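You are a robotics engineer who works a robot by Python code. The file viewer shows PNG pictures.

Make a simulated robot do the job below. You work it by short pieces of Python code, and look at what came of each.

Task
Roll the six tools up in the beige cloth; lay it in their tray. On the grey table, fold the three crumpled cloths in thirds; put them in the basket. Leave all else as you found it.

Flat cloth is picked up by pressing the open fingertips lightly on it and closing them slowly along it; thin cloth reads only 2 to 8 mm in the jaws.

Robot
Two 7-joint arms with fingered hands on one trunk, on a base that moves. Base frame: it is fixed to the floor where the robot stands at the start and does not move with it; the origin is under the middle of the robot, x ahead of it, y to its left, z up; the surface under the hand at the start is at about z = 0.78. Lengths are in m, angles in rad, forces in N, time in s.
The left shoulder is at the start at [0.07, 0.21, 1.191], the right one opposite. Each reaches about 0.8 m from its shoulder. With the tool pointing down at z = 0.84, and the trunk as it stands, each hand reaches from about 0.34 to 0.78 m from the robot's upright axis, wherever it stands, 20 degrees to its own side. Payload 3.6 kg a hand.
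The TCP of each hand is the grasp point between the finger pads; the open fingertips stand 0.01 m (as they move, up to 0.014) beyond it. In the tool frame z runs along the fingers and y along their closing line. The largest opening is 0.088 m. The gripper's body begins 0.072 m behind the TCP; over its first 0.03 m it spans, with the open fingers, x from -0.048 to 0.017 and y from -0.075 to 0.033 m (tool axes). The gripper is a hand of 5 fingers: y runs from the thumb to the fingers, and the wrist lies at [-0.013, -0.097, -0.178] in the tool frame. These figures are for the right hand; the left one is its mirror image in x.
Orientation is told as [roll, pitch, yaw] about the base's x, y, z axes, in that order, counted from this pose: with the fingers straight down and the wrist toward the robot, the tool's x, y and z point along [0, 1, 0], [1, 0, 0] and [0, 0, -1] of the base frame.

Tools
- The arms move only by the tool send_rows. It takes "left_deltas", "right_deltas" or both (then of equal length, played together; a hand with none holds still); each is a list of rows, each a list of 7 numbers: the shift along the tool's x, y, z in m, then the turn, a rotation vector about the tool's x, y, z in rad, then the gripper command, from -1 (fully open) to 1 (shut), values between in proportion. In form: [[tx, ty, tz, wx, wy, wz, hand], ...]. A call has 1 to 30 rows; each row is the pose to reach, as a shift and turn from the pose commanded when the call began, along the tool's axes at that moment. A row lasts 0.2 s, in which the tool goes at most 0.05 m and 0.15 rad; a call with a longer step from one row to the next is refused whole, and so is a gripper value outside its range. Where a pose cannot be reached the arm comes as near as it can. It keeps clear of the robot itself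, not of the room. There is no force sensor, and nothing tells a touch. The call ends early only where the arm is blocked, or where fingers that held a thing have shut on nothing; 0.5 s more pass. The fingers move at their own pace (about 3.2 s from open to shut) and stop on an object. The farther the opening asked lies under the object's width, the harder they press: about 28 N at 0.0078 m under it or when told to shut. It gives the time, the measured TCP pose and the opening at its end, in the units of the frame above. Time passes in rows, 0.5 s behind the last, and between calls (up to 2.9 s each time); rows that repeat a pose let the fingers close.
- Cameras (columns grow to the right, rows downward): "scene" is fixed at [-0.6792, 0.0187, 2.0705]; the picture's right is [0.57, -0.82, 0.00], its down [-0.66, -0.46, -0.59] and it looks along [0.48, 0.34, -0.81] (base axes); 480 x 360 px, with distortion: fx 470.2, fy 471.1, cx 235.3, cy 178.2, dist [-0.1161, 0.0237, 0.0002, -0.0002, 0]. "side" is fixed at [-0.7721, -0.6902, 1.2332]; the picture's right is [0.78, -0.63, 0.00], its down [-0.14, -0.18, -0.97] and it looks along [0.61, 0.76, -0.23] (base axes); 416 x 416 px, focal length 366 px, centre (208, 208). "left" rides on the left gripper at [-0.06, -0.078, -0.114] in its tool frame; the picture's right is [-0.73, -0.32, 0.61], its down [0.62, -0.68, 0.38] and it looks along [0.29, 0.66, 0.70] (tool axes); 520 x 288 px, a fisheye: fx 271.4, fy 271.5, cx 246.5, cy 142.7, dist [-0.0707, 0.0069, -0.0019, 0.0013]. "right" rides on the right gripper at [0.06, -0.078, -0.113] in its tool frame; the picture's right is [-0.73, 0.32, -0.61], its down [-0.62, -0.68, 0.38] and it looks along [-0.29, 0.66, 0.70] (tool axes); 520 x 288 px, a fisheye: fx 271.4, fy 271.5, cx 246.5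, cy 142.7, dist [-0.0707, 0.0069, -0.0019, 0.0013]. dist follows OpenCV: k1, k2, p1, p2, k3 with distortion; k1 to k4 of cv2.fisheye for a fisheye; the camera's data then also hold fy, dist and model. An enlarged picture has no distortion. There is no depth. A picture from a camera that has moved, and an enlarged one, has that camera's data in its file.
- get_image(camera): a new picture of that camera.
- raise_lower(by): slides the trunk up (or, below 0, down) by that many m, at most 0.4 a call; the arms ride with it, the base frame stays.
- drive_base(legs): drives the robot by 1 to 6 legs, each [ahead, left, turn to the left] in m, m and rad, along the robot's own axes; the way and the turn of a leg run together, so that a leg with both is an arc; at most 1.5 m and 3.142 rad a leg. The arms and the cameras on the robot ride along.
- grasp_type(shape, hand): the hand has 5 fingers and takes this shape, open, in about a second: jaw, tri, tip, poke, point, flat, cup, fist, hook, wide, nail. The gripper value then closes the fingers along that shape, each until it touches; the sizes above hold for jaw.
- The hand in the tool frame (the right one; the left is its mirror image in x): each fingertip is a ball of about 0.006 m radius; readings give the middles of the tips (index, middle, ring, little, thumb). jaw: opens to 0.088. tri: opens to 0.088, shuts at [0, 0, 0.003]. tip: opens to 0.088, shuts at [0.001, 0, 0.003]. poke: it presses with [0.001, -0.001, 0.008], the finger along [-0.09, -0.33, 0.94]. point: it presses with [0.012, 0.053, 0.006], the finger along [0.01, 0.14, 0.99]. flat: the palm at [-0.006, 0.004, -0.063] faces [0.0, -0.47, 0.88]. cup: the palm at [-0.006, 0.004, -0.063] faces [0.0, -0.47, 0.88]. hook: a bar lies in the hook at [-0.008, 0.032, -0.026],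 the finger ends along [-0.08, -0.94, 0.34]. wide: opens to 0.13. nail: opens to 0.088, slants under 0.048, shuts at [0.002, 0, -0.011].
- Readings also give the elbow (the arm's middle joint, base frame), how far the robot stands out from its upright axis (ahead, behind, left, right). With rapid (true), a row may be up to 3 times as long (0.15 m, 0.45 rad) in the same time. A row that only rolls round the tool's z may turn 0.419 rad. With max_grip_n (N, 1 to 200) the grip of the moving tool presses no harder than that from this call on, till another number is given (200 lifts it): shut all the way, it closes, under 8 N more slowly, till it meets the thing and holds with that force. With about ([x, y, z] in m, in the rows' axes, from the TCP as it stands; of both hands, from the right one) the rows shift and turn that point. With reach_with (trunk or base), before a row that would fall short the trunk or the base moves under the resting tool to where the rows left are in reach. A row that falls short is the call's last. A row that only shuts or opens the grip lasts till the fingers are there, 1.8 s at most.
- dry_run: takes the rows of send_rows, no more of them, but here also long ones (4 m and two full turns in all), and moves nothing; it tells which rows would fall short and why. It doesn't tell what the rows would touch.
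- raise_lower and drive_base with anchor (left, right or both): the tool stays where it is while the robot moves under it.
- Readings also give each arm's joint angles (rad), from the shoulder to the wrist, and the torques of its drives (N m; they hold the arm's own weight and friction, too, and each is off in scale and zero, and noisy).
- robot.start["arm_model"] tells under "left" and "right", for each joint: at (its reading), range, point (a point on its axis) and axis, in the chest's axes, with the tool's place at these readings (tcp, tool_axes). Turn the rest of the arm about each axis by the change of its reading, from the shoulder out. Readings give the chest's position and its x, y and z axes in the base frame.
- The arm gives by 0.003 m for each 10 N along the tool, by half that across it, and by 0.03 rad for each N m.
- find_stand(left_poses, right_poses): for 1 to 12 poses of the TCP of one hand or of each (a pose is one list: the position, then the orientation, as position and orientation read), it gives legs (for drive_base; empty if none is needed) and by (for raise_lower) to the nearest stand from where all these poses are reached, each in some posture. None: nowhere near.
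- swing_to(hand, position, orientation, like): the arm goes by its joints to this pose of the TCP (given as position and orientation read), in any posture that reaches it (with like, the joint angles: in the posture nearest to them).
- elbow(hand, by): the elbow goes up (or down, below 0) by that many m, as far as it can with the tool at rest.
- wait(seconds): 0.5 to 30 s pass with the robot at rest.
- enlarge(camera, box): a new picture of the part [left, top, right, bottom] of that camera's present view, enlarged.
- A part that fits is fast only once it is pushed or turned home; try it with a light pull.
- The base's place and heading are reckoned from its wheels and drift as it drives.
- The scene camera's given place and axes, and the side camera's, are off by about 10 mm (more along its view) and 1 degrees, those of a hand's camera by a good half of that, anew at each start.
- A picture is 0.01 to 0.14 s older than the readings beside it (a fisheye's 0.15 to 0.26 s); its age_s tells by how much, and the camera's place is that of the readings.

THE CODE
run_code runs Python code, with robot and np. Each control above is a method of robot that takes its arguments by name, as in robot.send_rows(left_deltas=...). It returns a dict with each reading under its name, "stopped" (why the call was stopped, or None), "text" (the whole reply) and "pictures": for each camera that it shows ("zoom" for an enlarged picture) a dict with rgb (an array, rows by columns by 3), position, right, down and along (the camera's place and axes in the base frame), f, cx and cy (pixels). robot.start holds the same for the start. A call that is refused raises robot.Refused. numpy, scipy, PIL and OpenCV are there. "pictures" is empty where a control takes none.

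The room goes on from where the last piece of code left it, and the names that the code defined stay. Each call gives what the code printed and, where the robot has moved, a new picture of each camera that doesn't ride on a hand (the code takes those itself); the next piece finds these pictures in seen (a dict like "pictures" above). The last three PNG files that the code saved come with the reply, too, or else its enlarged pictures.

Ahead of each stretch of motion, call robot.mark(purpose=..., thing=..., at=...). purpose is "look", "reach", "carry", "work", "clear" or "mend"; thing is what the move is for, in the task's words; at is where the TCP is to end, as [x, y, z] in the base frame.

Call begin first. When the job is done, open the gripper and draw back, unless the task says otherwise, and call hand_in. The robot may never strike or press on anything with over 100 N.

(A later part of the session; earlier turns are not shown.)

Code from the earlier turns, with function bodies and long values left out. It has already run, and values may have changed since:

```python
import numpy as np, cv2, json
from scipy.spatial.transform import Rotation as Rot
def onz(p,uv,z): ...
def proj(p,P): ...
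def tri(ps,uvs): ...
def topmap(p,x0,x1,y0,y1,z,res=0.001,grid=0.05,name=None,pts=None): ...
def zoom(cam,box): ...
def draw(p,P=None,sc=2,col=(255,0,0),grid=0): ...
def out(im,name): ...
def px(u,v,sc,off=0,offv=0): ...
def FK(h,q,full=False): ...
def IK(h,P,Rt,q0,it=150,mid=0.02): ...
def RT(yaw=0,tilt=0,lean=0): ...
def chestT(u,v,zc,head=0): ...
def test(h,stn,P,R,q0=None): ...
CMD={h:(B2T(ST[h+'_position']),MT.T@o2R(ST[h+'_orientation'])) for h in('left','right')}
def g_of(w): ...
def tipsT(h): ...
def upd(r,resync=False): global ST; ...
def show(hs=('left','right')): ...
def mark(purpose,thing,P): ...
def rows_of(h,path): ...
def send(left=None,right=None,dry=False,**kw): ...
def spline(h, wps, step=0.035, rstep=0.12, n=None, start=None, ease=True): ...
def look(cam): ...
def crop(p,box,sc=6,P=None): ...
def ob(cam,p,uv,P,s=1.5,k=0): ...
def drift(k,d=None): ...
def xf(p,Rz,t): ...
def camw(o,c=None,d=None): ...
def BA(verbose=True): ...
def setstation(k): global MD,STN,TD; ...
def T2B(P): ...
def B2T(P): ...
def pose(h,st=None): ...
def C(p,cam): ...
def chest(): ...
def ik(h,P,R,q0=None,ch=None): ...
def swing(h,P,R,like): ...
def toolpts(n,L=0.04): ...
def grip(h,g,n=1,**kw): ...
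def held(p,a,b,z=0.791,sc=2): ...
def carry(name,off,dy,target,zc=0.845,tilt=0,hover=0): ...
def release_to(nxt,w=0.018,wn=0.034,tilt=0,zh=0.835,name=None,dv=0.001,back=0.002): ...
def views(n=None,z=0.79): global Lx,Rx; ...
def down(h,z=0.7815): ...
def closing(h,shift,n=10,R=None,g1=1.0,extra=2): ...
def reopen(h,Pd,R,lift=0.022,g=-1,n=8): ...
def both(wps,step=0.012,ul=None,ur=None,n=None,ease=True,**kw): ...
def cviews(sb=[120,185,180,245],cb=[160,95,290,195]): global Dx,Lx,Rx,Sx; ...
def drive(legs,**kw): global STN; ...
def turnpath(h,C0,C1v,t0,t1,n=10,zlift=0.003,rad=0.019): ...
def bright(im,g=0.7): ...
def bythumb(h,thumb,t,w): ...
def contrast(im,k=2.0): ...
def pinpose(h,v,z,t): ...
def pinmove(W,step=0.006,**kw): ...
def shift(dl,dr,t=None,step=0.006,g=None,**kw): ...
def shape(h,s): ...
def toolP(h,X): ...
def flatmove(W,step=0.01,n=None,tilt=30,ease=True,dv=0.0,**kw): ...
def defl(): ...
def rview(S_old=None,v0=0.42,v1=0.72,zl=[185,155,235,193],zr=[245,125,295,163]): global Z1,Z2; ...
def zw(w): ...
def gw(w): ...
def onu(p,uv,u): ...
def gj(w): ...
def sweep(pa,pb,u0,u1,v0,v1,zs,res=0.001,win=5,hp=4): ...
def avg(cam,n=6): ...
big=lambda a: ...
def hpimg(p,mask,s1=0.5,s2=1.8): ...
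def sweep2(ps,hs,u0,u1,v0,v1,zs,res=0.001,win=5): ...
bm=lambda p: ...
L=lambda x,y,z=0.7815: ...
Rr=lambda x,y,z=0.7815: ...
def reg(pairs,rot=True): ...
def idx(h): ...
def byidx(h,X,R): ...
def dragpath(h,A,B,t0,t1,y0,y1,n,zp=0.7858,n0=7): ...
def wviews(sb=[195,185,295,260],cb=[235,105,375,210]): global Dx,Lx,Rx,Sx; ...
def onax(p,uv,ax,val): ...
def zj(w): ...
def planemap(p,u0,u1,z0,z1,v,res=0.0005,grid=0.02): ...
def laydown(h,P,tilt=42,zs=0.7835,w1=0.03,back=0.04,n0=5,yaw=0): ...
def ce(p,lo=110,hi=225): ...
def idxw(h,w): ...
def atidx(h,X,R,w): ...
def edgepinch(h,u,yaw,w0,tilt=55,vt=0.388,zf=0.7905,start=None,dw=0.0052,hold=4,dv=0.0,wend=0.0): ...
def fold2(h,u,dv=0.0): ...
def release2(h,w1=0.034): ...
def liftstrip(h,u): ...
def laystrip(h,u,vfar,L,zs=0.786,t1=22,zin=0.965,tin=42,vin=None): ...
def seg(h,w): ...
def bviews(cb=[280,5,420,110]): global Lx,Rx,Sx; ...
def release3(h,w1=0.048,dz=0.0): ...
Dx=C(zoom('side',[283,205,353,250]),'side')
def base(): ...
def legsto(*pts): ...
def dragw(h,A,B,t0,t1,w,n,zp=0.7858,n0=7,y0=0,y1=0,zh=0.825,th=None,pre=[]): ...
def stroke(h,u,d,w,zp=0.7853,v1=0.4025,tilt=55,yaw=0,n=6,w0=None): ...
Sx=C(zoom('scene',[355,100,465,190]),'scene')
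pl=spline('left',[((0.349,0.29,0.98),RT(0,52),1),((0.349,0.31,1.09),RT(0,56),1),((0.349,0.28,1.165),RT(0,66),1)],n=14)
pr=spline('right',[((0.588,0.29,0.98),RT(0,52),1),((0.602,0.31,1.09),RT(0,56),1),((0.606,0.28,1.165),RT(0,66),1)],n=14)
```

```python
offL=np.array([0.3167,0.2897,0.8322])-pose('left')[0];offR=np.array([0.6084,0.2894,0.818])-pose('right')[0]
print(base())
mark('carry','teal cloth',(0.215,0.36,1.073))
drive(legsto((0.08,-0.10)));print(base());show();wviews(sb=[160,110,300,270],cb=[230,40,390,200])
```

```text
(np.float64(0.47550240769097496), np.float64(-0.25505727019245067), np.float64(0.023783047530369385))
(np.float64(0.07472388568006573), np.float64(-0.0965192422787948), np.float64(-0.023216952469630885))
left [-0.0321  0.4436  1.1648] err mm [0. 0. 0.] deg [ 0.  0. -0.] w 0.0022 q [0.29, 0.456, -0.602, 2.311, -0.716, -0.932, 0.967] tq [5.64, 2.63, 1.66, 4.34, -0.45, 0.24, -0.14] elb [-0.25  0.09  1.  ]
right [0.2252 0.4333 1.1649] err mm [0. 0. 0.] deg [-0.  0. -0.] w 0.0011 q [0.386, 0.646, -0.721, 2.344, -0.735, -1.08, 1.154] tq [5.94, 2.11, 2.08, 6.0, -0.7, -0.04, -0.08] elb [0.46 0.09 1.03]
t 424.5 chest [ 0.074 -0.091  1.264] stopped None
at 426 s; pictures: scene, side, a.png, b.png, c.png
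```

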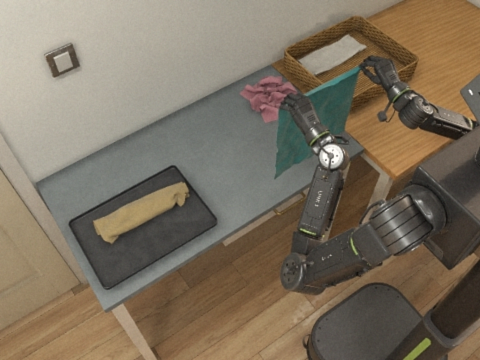

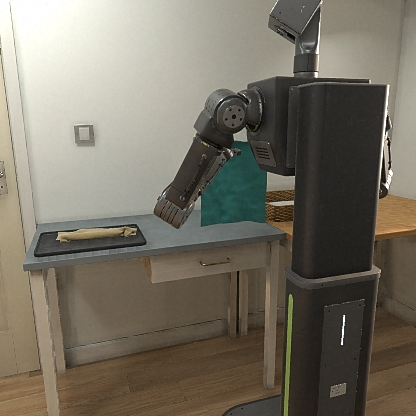

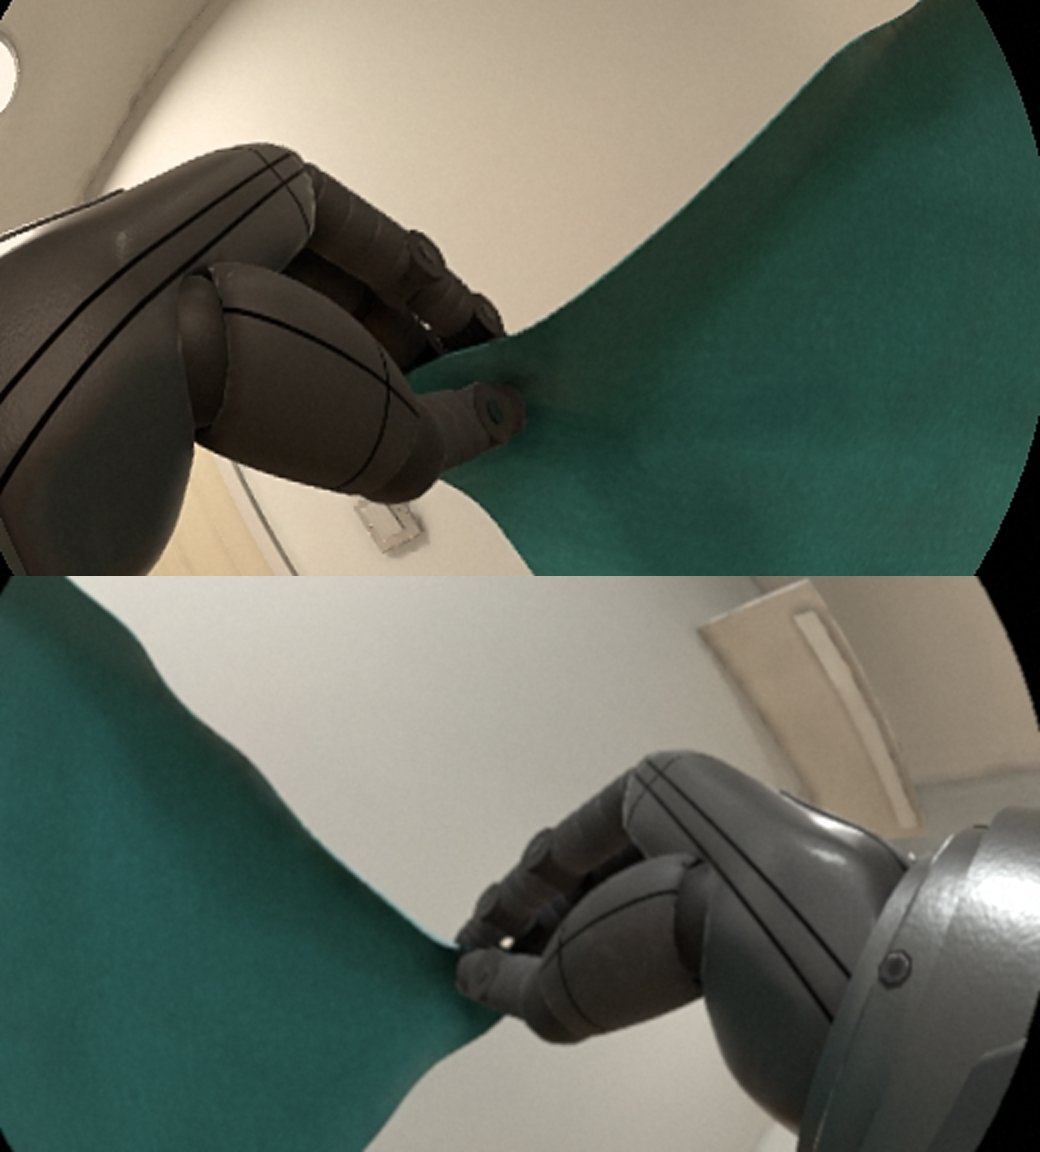

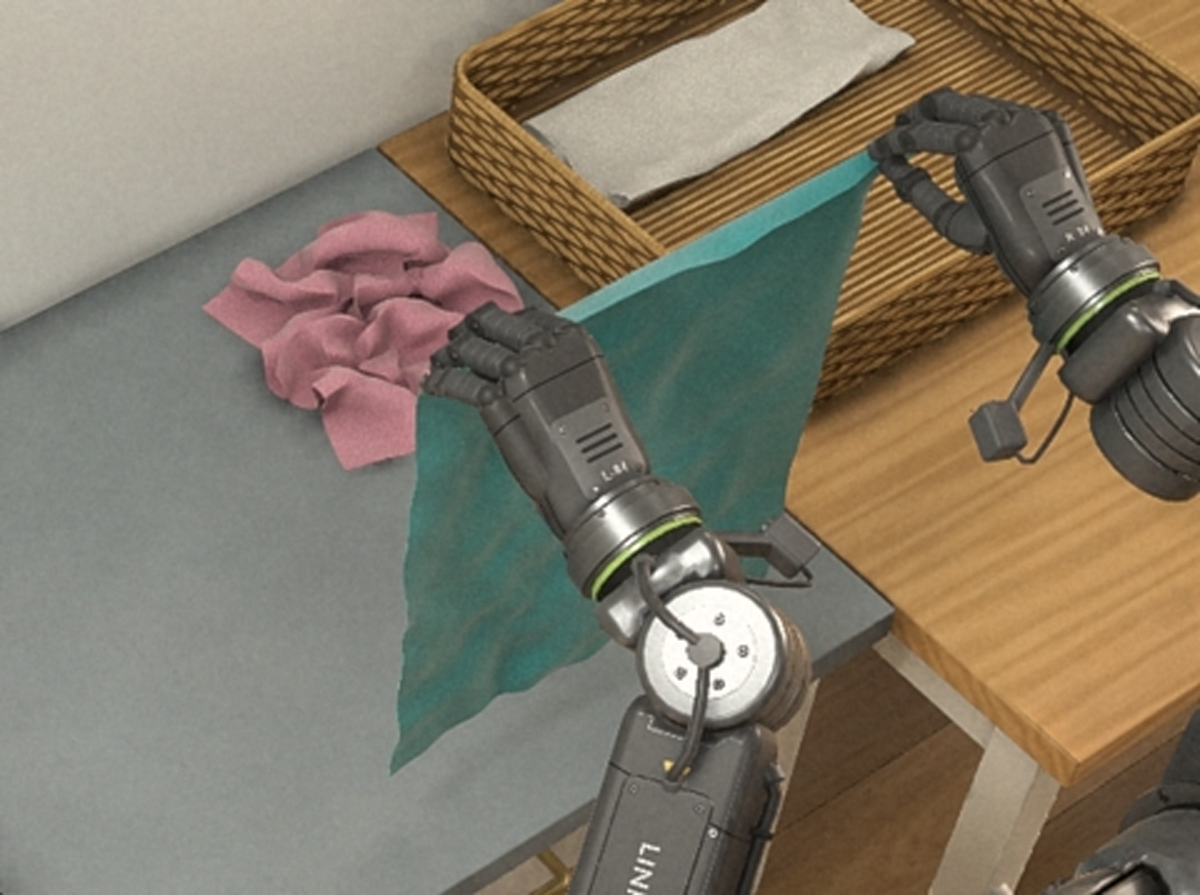

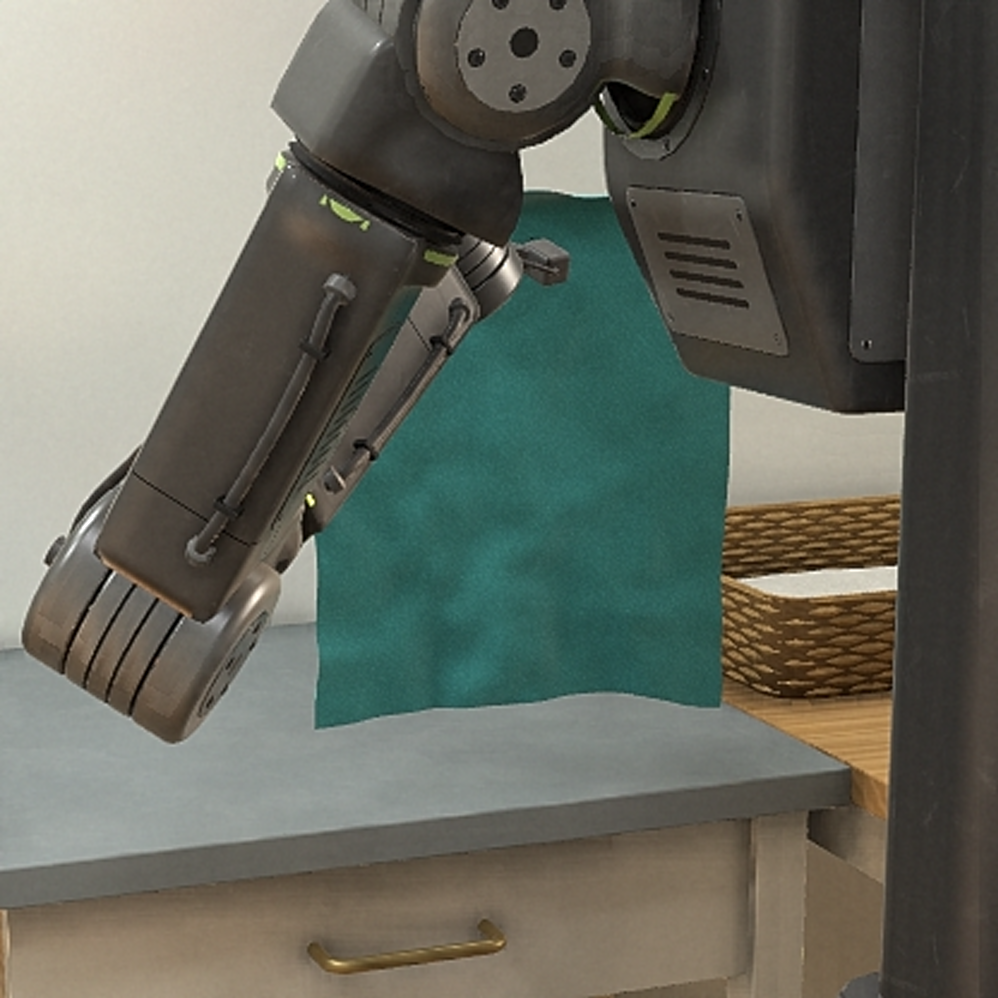

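```python
T={h:tipsT(h) for h in('left','right')}
P=np.vstack([T['left'],T['right']])
s1=C(zoom('scene',[272,85,332,130]),'scene');s2=C(zoom('scene',[345,45,405,90]),'scene')
out(np.hstack([draw(s1,P,1.9),draw(s2,P,1.9)]),'a.png')
Rz=Rot.from_euler('z',-0.047).as_matrix()
print(tri([Sx,Dx],[px(391,774,2.5),px(314,729,2.4)]),pose('left')[0]+Rz@offL)
print(onax(Dx,px(720,708,2.4),2,0.818),pose('right')[0]+Rz@offR, tri([Sx,Dx],[px(765,572,2.5),px(720,708,2.4)]))
```

```text
(array([-0.05698941,  0.45776441,  0.82907591]), [0.0013, 0.0013]) [-0.06347587  0.45543821  0.8317    ]
[0.2282 0.4449 0.818 ] [0.2281538  0.44251189 0.8179    ] (array([0.23342879, 0.45296238, 0.81577684]), [0.0009, 0.0009])
at 426 s; pictures: a.png
```

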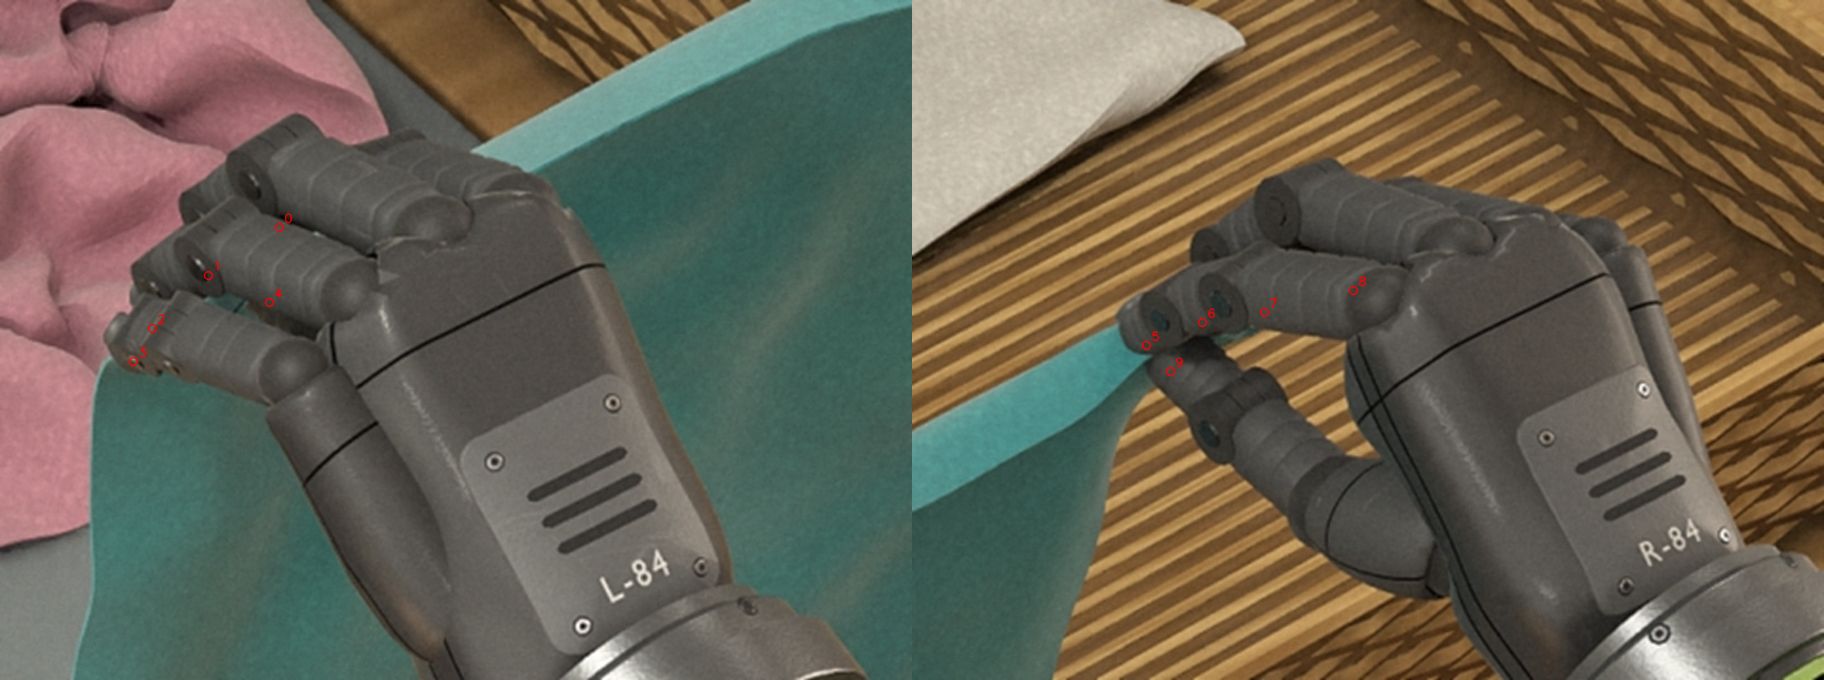

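```python
m1=np.ravel(onz(s1,px(127,346,1.9),T['left'][3][2]));m2=np.ravel(onz(s2,px(1143,329,1.9,912),T['right'][0][2]))
reg([(T['left'][3],m1),(T['right'][0],m2)],rot=False)
def spreadpath(h,u,dz=0.0,dv=0.0,vend=0.655):
    a=spline(h,[((u,0.385,1.16+dz),RT(0,71),1),((u,0.364,1.136+dz),RT(0,76),1),((u,0.360,1.065+dz),RT(0,70),1)],n=9)
    b=spline(h,[((u,0.45+0.3*dv,1.055+0.8*dz),RT(0,55),1),((u,0.55+0.6*dv,0.99+0.5*dz),RT(0,38),1),((u,0.62+0.9*dv,0.928+0.2*dz),RT(0,26),1),((u,vend+dv,0.893),RT(0,22),1)],n=17,start=a[-1])
    return a+b
pl=spreadpath('left',-0.030);pr=spreadpath('right',0.227,0.010,0.011)
print(send(pl,pr,dry=True)[:300])
```

```text
shift [0.0019 0.0036] rot deg 0.0 res mm [[0.7, 0.2], [-0.7, -0.2]]
every row is in reach
left fingertips at the last pose, as now bent (base frame): [[0.227, 0.645, 0.893], [0.211, 0.648, 0.894], [0.197, 0.649, 0.893], [0.185, 0.652, 0.904], [0.217, 0.637, 0.891]]
right fingertips at the last pose, as now bent (base frame): [[0.459, 0.565, 0.892], [0.472, 0.559, 0.
at 426 s; pictures: scene, side
```

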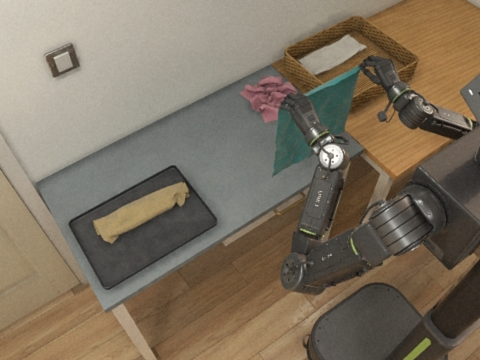

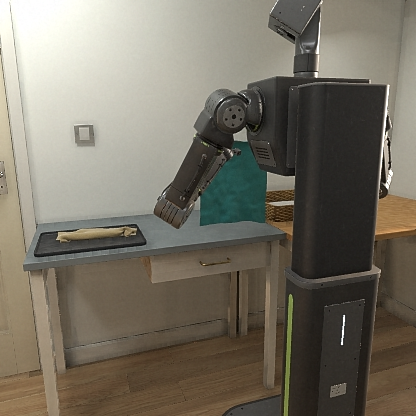

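```python
mark('work','teal cloth',pr[-1][0])
send(pl[:9],pr[:9])
Dx=C(zoom('side',[170,170,300,290]),'side');out(draw(Dx,None,2.4),'c.png');show()
```

```text
left [-0.0292  0.3599  1.0651] err mm [ 0.8 -0.1  0.1] deg [-0.2 -0.   0. ] w 0.0022 q [-0.152, 0.475, -0.677, 2.286, -1.449, -0.829, 1.461] tq [2.07, 2.2, 1.08, 5.13, -0.3, 0.05, -0.16] elb [-0.26 -0.03  0.98]
right [0.2278 0.3596 1.0753] err mm [ 0.8 -0.4  0.3] deg [0.  0.2 0.1] w 0.0011 q [-0.005, 0.737, -0.791, 2.332, -1.325, -0.986, 1.573] tq [3.57, 2.44, 0.95, 6.72, -0.6, -0.19, -0.06] elb [ 0.48 -0.01  1.02]
t 428.7 chest [ 0.077 -0.089  1.264] stopped None
at 429 s; pictures: scene, side, c.png
```

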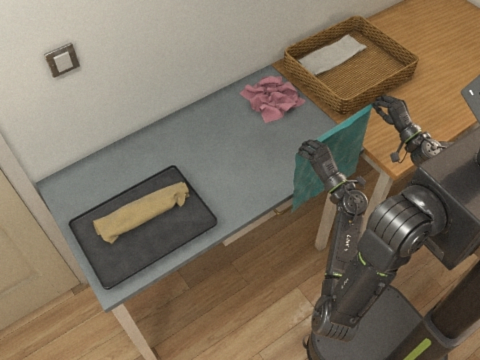

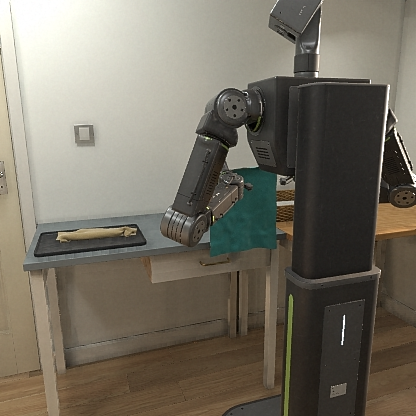

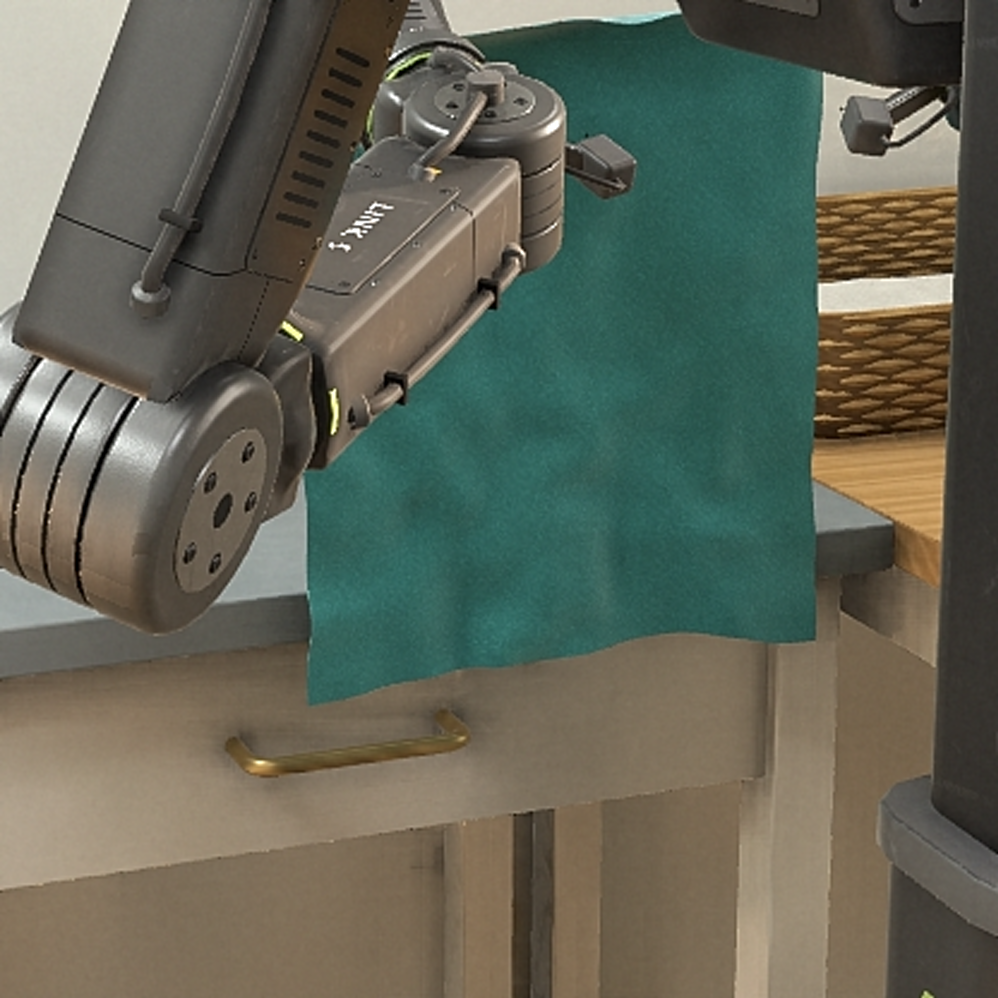

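```python
send(pl[9:],pr[9:]);show();wviews(sb=[180,180,295,275],cb=[235,105,375,220])
out(topmap(Sx,-0.1,0.3,0.30,0.70,0.783,0.0004,0.02),'b.png')
```

```text
left [-0.0293  0.6549  0.8935] err mm [ 0.7 -0.1  0.5] deg [ 0.4  0.1 -0.1] w 0.0022 q [0.819, 0.113, -0.681, 0.822, -0.117, -0.593, 0.791] tq [11.28, 1.68, 1.41, 4.96, -0.27, 0.32, -0.1] elb [-0.14  0.22  1.07]
right [0.2272 0.666  0.8935] err mm [0.2 0.  0.5] deg [-0.2 -0.   0.2] w 0.0007 q [0.958, 0.162, -0.948, 0.663, 0.103, -0.475, 0.855] tq [11.93, 0.51, 1.08, 5.71, -0.34, 0.16, -0.05] elb [0.32 0.24 1.1 ]
t 434.9 chest [ 0.077 -0.086  1.265] stopped None
at 435 s; pictures: scene, side, a.png, c.png, b.png
```

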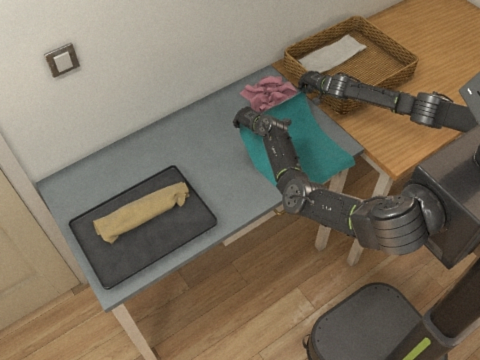

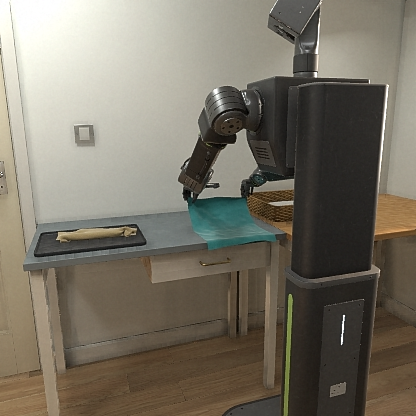

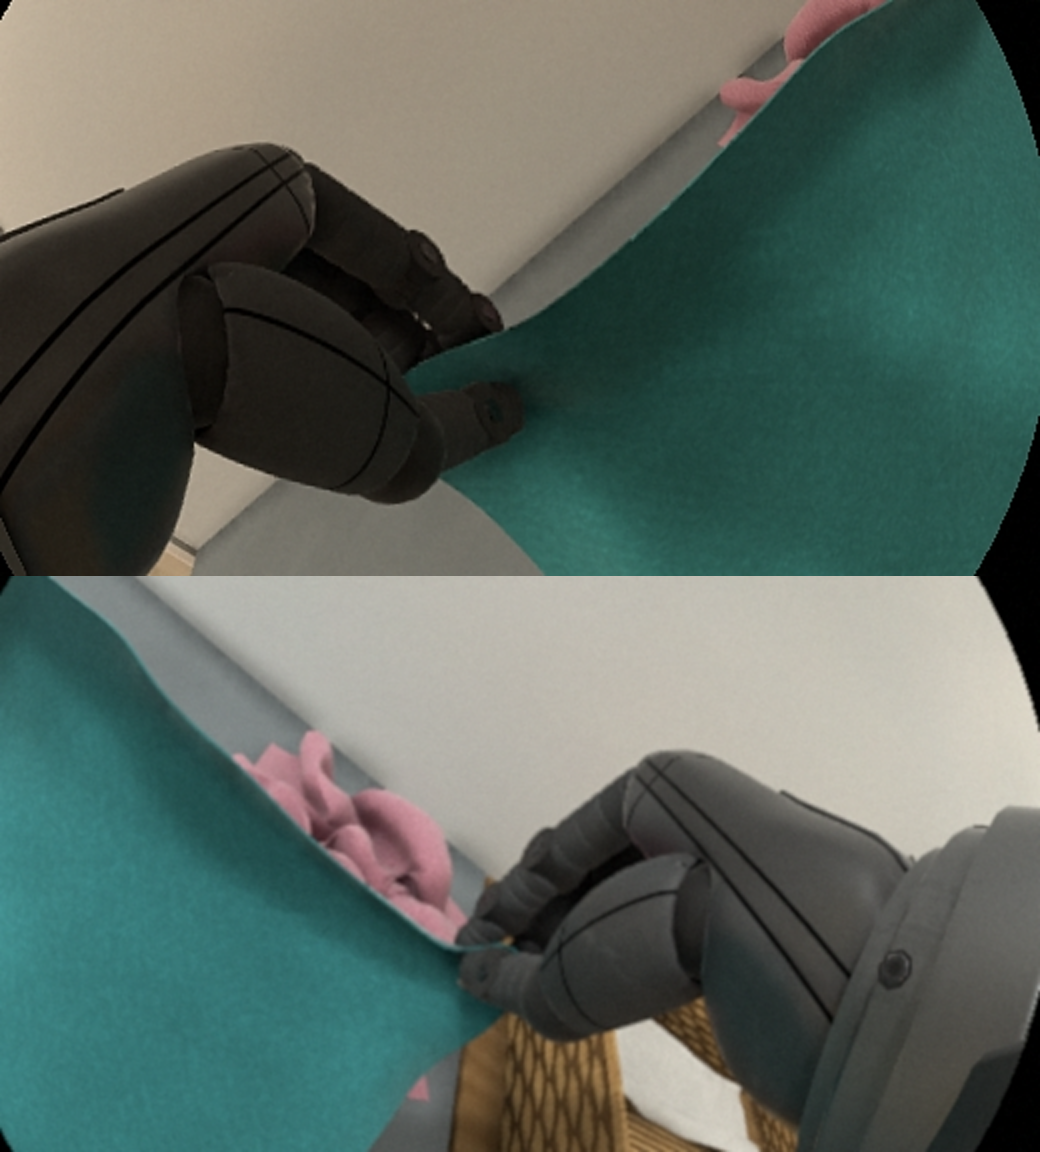

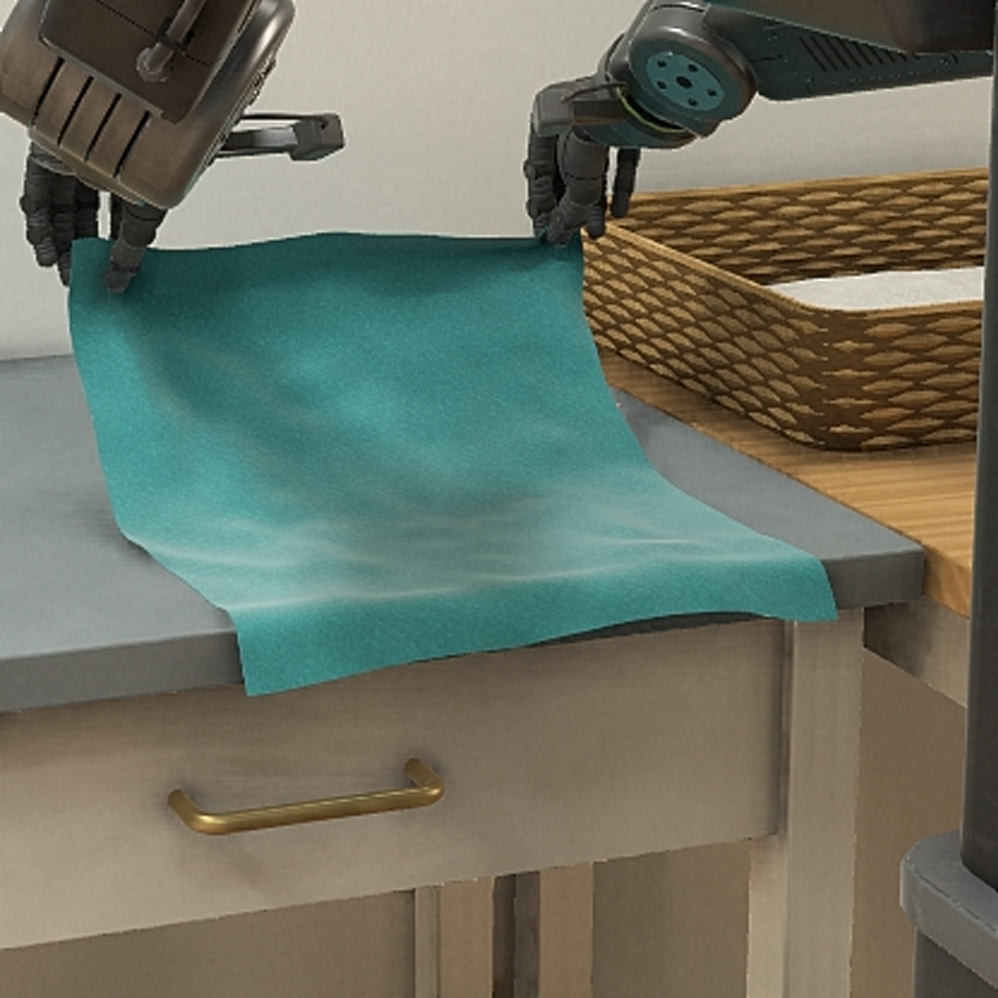

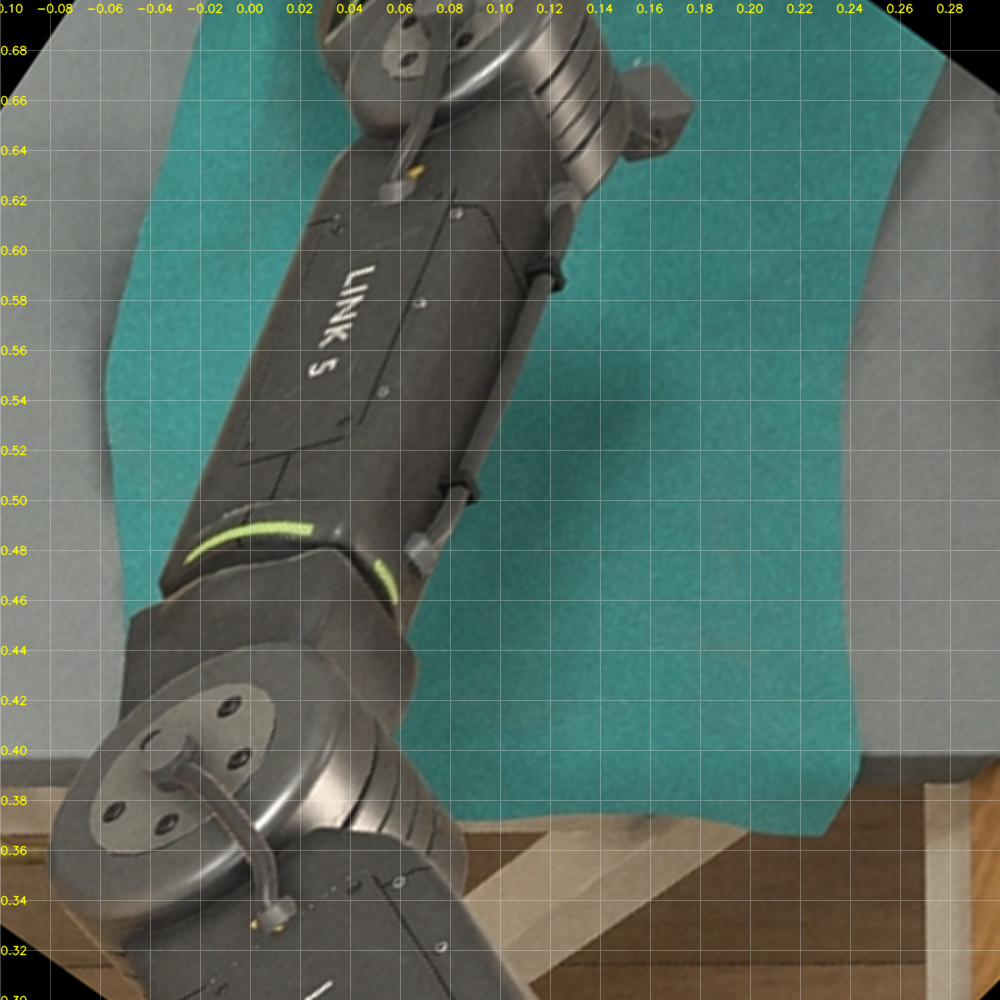

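```python
q=proj(Sx,np.array([[0.229,0.3665,0.783]]))[0]
print('R',tri([Sx,Dx],[q,px(837,622,2.4)]))
print('L',[np.ravel(onax(Dx,px(247,696,2.4),0,u)).round(4).tolist() for u in(-0.056,-0.053,-0.05)],onax(Dx,px(233,615,2.4),1,0.396))
for uv in [(400,665),(520,647),(640,618),(740,614)]: print(uv,np.ravel(onax(Dx,px(*uv,2.4),1,0.383)).round(4))
print(tri([Sx,Dx],[proj(Sx,np.array([[0.148,0.3745,0.783]]))[0],px(668,615,2.4)]))
```

```text
R (array([0.06723302, 0.14717914, 0.83269014]), [0.0436, 0.0436])
L [[-0.056, 0.3648, 0.76], [-0.053, 0.3737, 0.7567], [-0.05, 0.3825, 0.7534]] [-0.0517  0.396   0.7876]
(400, 665) [0.0241 0.383  0.7589]
(520, 647) [0.0837 0.383  0.7605]
(640, 618) [0.1447 0.383  0.7675]
(740, 614) [0.1969 0.383  0.7635]
(array([0.06095842, 0.24515361, 0.81100665]), [0.0278, 0.0278])
at 435 s; pictures: none, as the robot has not moved
```

```python
def tp(p,u,v,z=0.783): return np.ravel(proj(p,np.array([[u,v,z]])))
print('R',tri([Sx,Dx],[tp(Sx,0.229,0.3665),px(837,622,2.4)]))
print('M',tri([Sx,Dx],[tp(Sx,0.148,0.3745),px(668,615,2.4)]))
```

```text
R (array([0.24735571, 0.37921961, 0.75505045]), [0.0005, 0.0005])
M (array([0.15790335, 0.38149271, 0.76773331]), [0.0005, 0.0005])
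at 435 s; pictures: none, as the robot has not moved
```

```python
def zlay(t,zt=0.792): return zt+0.0065*np.sin(np.radians(t))+0.002*np.cos(np.radians(t))
def fold1(h,u,dv,dz,vf):
    P=CMD[h][0];a=[(P+[0,dv*0.6,0],CMD[h][1],1),(P+[0,dv,0],CMD[h][1],1),(P+[0,dv,0],CMD[h][1],1)]
    return a+spline(h,[((u,0.628,0.885+dz),RT(0,29),1),((u,0.5*(0.64+vf),0.852+0.6*dz),RT(0,37),1),((u,vf+0.018,0.818+0.2*dz),RT(0,42),1),((u,vf,zlay(42)),RT(0,42),1)],n=14,start=a[-1])
pl=fold1('left',-0.030,0.0065,0,0.514);pr=fold1('right',0.227,0.0055,0.010,0.500)
print(send(pl,pr,dry=True)[:60])
mark('work','teal cloth',pr[-1][0])
send(pl,pr);show();wviews(sb=[180,180,295,275],cb=[235,105,375,220])
out(topmap(Sx,-0.1,0.3,0.30,0.66,0.783,0.0004,0.02),'b.png')
```

```text
every row is in reach
left fingertips at the last pose, as n
left [-0.0293  0.5138  0.7984] err mm [ 0.7 -0.2  0.6] deg [-0.2  0.1 -0.1] w 0.0022 q [0.236, 0.175, -0.602, 1.18, -1.393, -0.499, 1.798] tq [6.98, 0.68, 0.7, 4.82, -0.2, -0.11, -0.12] elb [-0.17  0.08  0.97]
right [0.2275 0.4997 0.7974] err mm [ 0.5 -0.3 -0.4] deg [-0.2  0.1  0.2] w 0.0004 q [0.225, 0.281, -0.66, 1.237, -1.353, -0.483, 1.852] tq [6.69, 0.15, 0.03, 6.87, -0.36, -0.29, -0.03] elb [0.36 0.06 0.98]
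t 439.7 chest [ 0.077 -0.088  1.265] stopped None
at 440 s; pictures: scene, side, a.png, c.png, b.png
```

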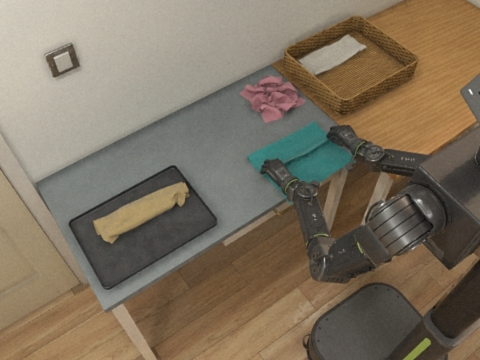

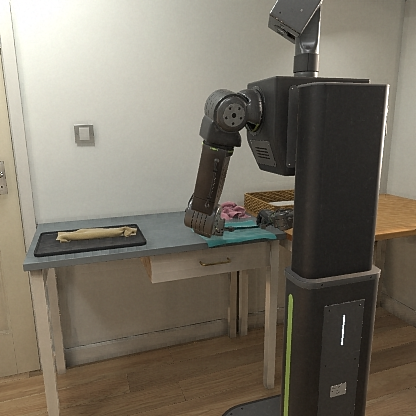

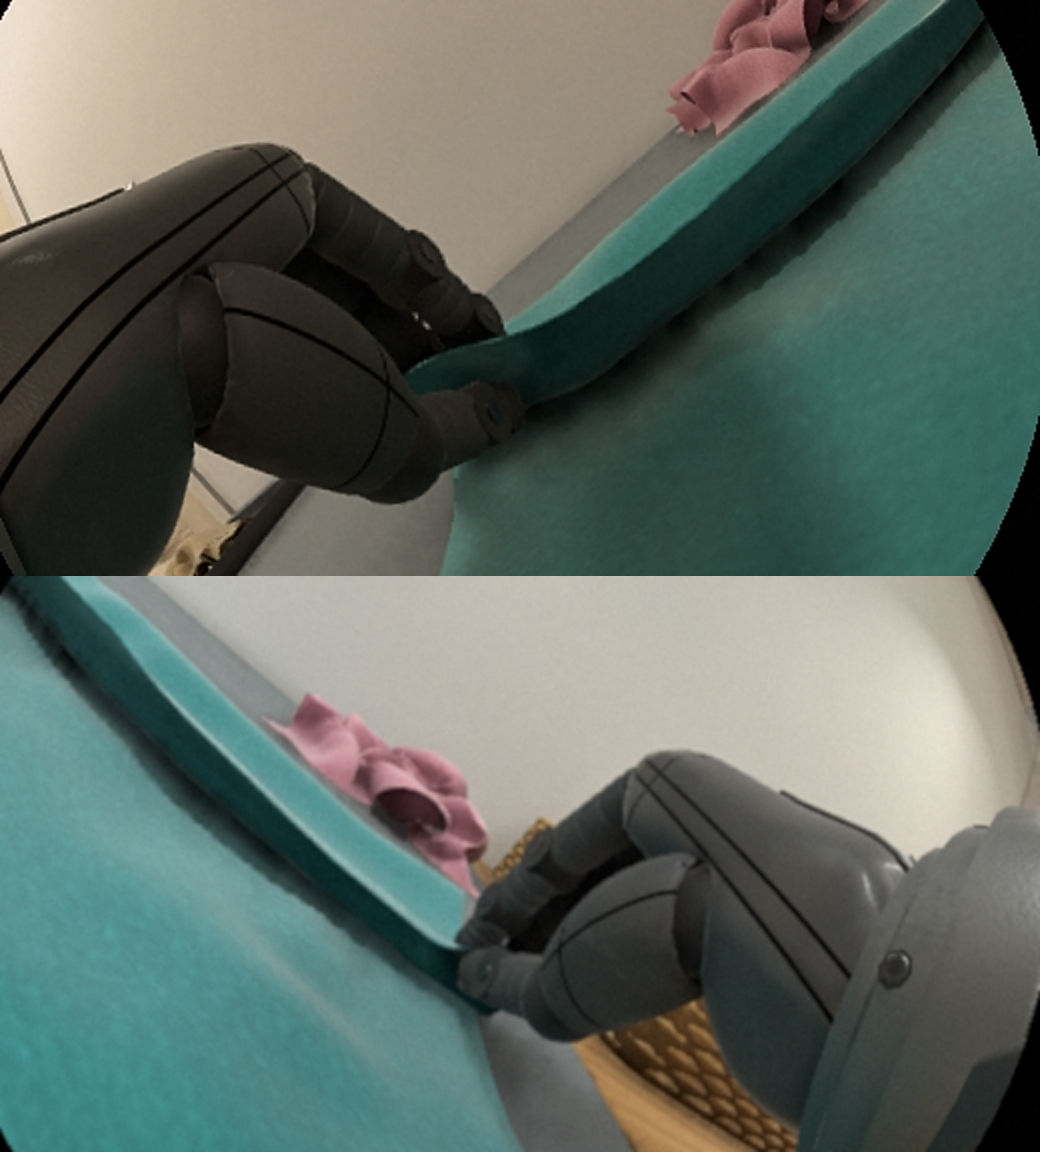

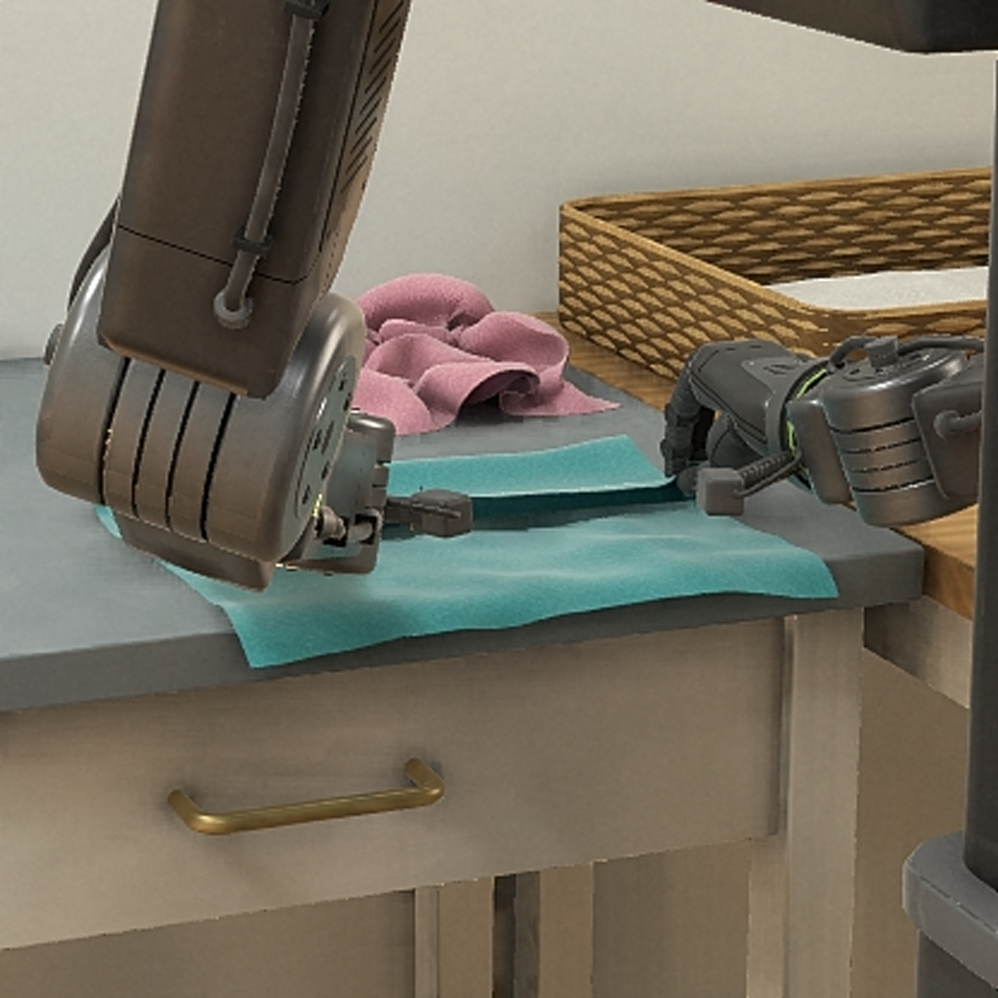

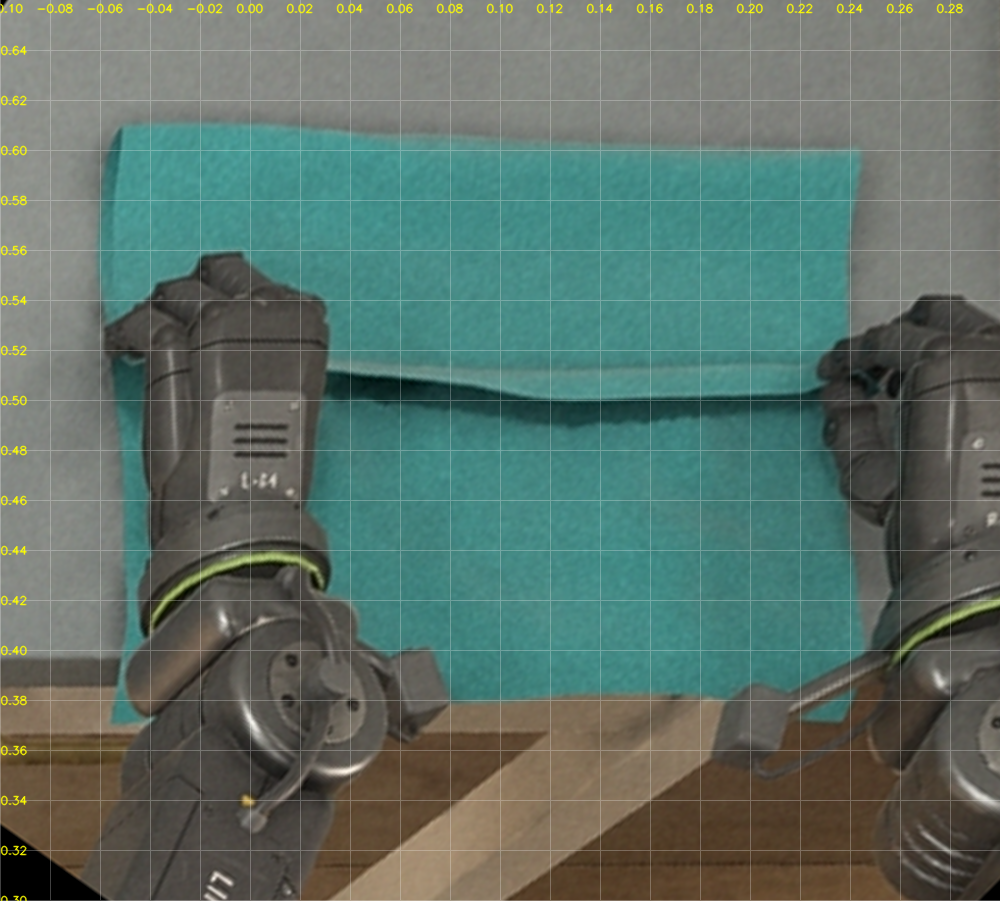

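```python
def toedge(h,u,start,w=0.046,ve=0.3975):
    P=start[0]
    return spline(h,[((P[0],P[1]-0.03,P[2]+0.010),RT(0,46),gj(w)),((u,ve-0.010,0.818),RT(0,52),gj(w)),((u,ve-0.024,0.788),RT(0,55),gj(w)),((u,ve-0.017,0.769),RT(0,55),gj(w))],start=start,n=11)
pl,pr=[release3(h,0.036,dz=0.001) for h in('left','right')]
pl+=toedge('left',-0.037,pl[-1]);pr+=toedge('right',0.231,pr[-1])
for p in pl: 
    w=(1-p[2])*0.044;print(p[0].round(3),(p[0]+p[1]@np.array([0,-w/2-0.006,0.001])).round(3),(p[0]+p[1]@np.array([0,w/2+0.006,0.001])).round(3))
print(send(pl,pr,dry=True)[:60])
```

```text
[-0.03   0.513  0.799] [-0.03   0.507  0.792] [-0.03   0.52   0.804]
[-0.03   0.511  0.801] [-0.03   0.502  0.792] [-0.03   0.52   0.808]
[-0.03   0.508  0.803] [-0.03   0.498  0.793] [-0.03   0.52   0.813]
[-0.03   0.506  0.806] [-0.03   0.493  0.793] [-0.03   0.52   0.817]
[-0.03   0.504  0.808] [-0.03   0.489  0.793] [-0.03   0.52   0.821]
[-0.03   0.502  0.81 ] [-0.03   0.485  0.793] [-0.03   0.52   0.825]
[-0.03   0.496  0.813] [-0.03   0.478  0.795] [-0.03   0.515  0.829]
[-0.03   0.483  0.818] [-0.03   0.464  0.798] [-0.03   0.503  0.836]
[-0.03   0.465  0.82 ] [-0.03   0.445  0.798] [-0.03   0.485  0.84 ]
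[-0.032  0.444  0.82 ] [-0.032  0.426  0.798] [-0.032  0.465  0.841]
[-0.034  0.423  0.819] [-0.034  0.405  0.797] [-0.034  0.443  0.841]
[-0.036  0.404  0.819] [-0.036  0.387  0.796] [-0.036  0.424  0.841]
[-0.037  0.39   0.818] [-0.037  0.373  0.795] [-0.037  0.409  0.84 ]
[-0.037  0.379  0.809] [-0.037  0.363  0.785] [-0.037  0.397  0.831]
[-0.037  0.374  0.788] [-0.037  0.358  0.764] [-0.037  0.391  0.811]
[-0.037  0.377  0.775] [-0.037  0.361  0.751] [-0.037  0.394  0.798]
[-0.037  0.38   0.769] [-0.037  0.365  0.745] [-0.037  0.398  0.792]
every row is in reach
left fingertips at the last pose, as n
at 440 s; pictures: scene, side
```

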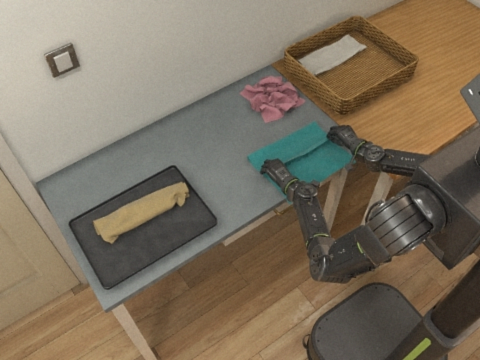

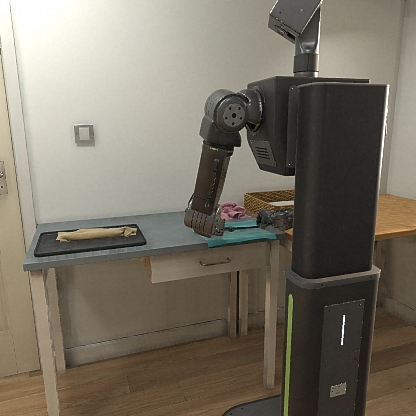

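```python
def toedge(h,u,start,w=0.046,ve=0.3975):
    P=start[0]
    return spline(h,[((P[0],P[1]-0.03,P[2]+0.012),RT(0,46),gj(w)),((u,ve-0.010,0.824),RT(0,52),gj(w)),((u,ve-0.025,0.788),RT(0,55),gj(w)),((u,ve-0.017,0.769),RT(0,55),gj(w))],start=start,n=11)
pl,pr=[release3(h,0.036,dz=0.001) for h in('left','right')]
pl+=toedge('left',-0.037,pl[-1]);pr+=toedge('right',0.231,pr[-1])
mark('reach','teal cloth',pr[-1][0])
send(pl,pr);show();wviews(sb=[180,180,295,275],cb=[235,105,375,220])
out(topmap(Sx,-0.1,0.3,0.30,0.66,0.783,0.0004,0.02),'b.png')
```

```text
left [-0.0367  0.3801  0.7697] err mm [ 0.3 -0.4  0.7] deg [ 0.3 -0.1  0. ] w 0.0444 q [-0.023, 0.302, -0.806, 1.262, -1.899, -0.908, 2.32] tq [3.48, 1.74, 0.54, 4.33, -0.25, -0.22, -0.07] elb [-0.2  -0.    0.96]
right [0.2312 0.3804 0.7689] err mm [ 0.2 -0.1 -0.1] deg [ 0.1  0.2 -0.1] w 0.0448 q [0.009, 0.387, -0.85, 1.271, -1.869, -0.895, 2.381] tq [3.38, 0.59, -0.36, 6.35, -0.4, -0.52, -0.07] elb [ 0.38 -0.    0.97]
t 443.6 chest [ 0.077 -0.089  1.264] stopped None
at 444 s; pictures: scene, side, a.png, c.png, b.png
```

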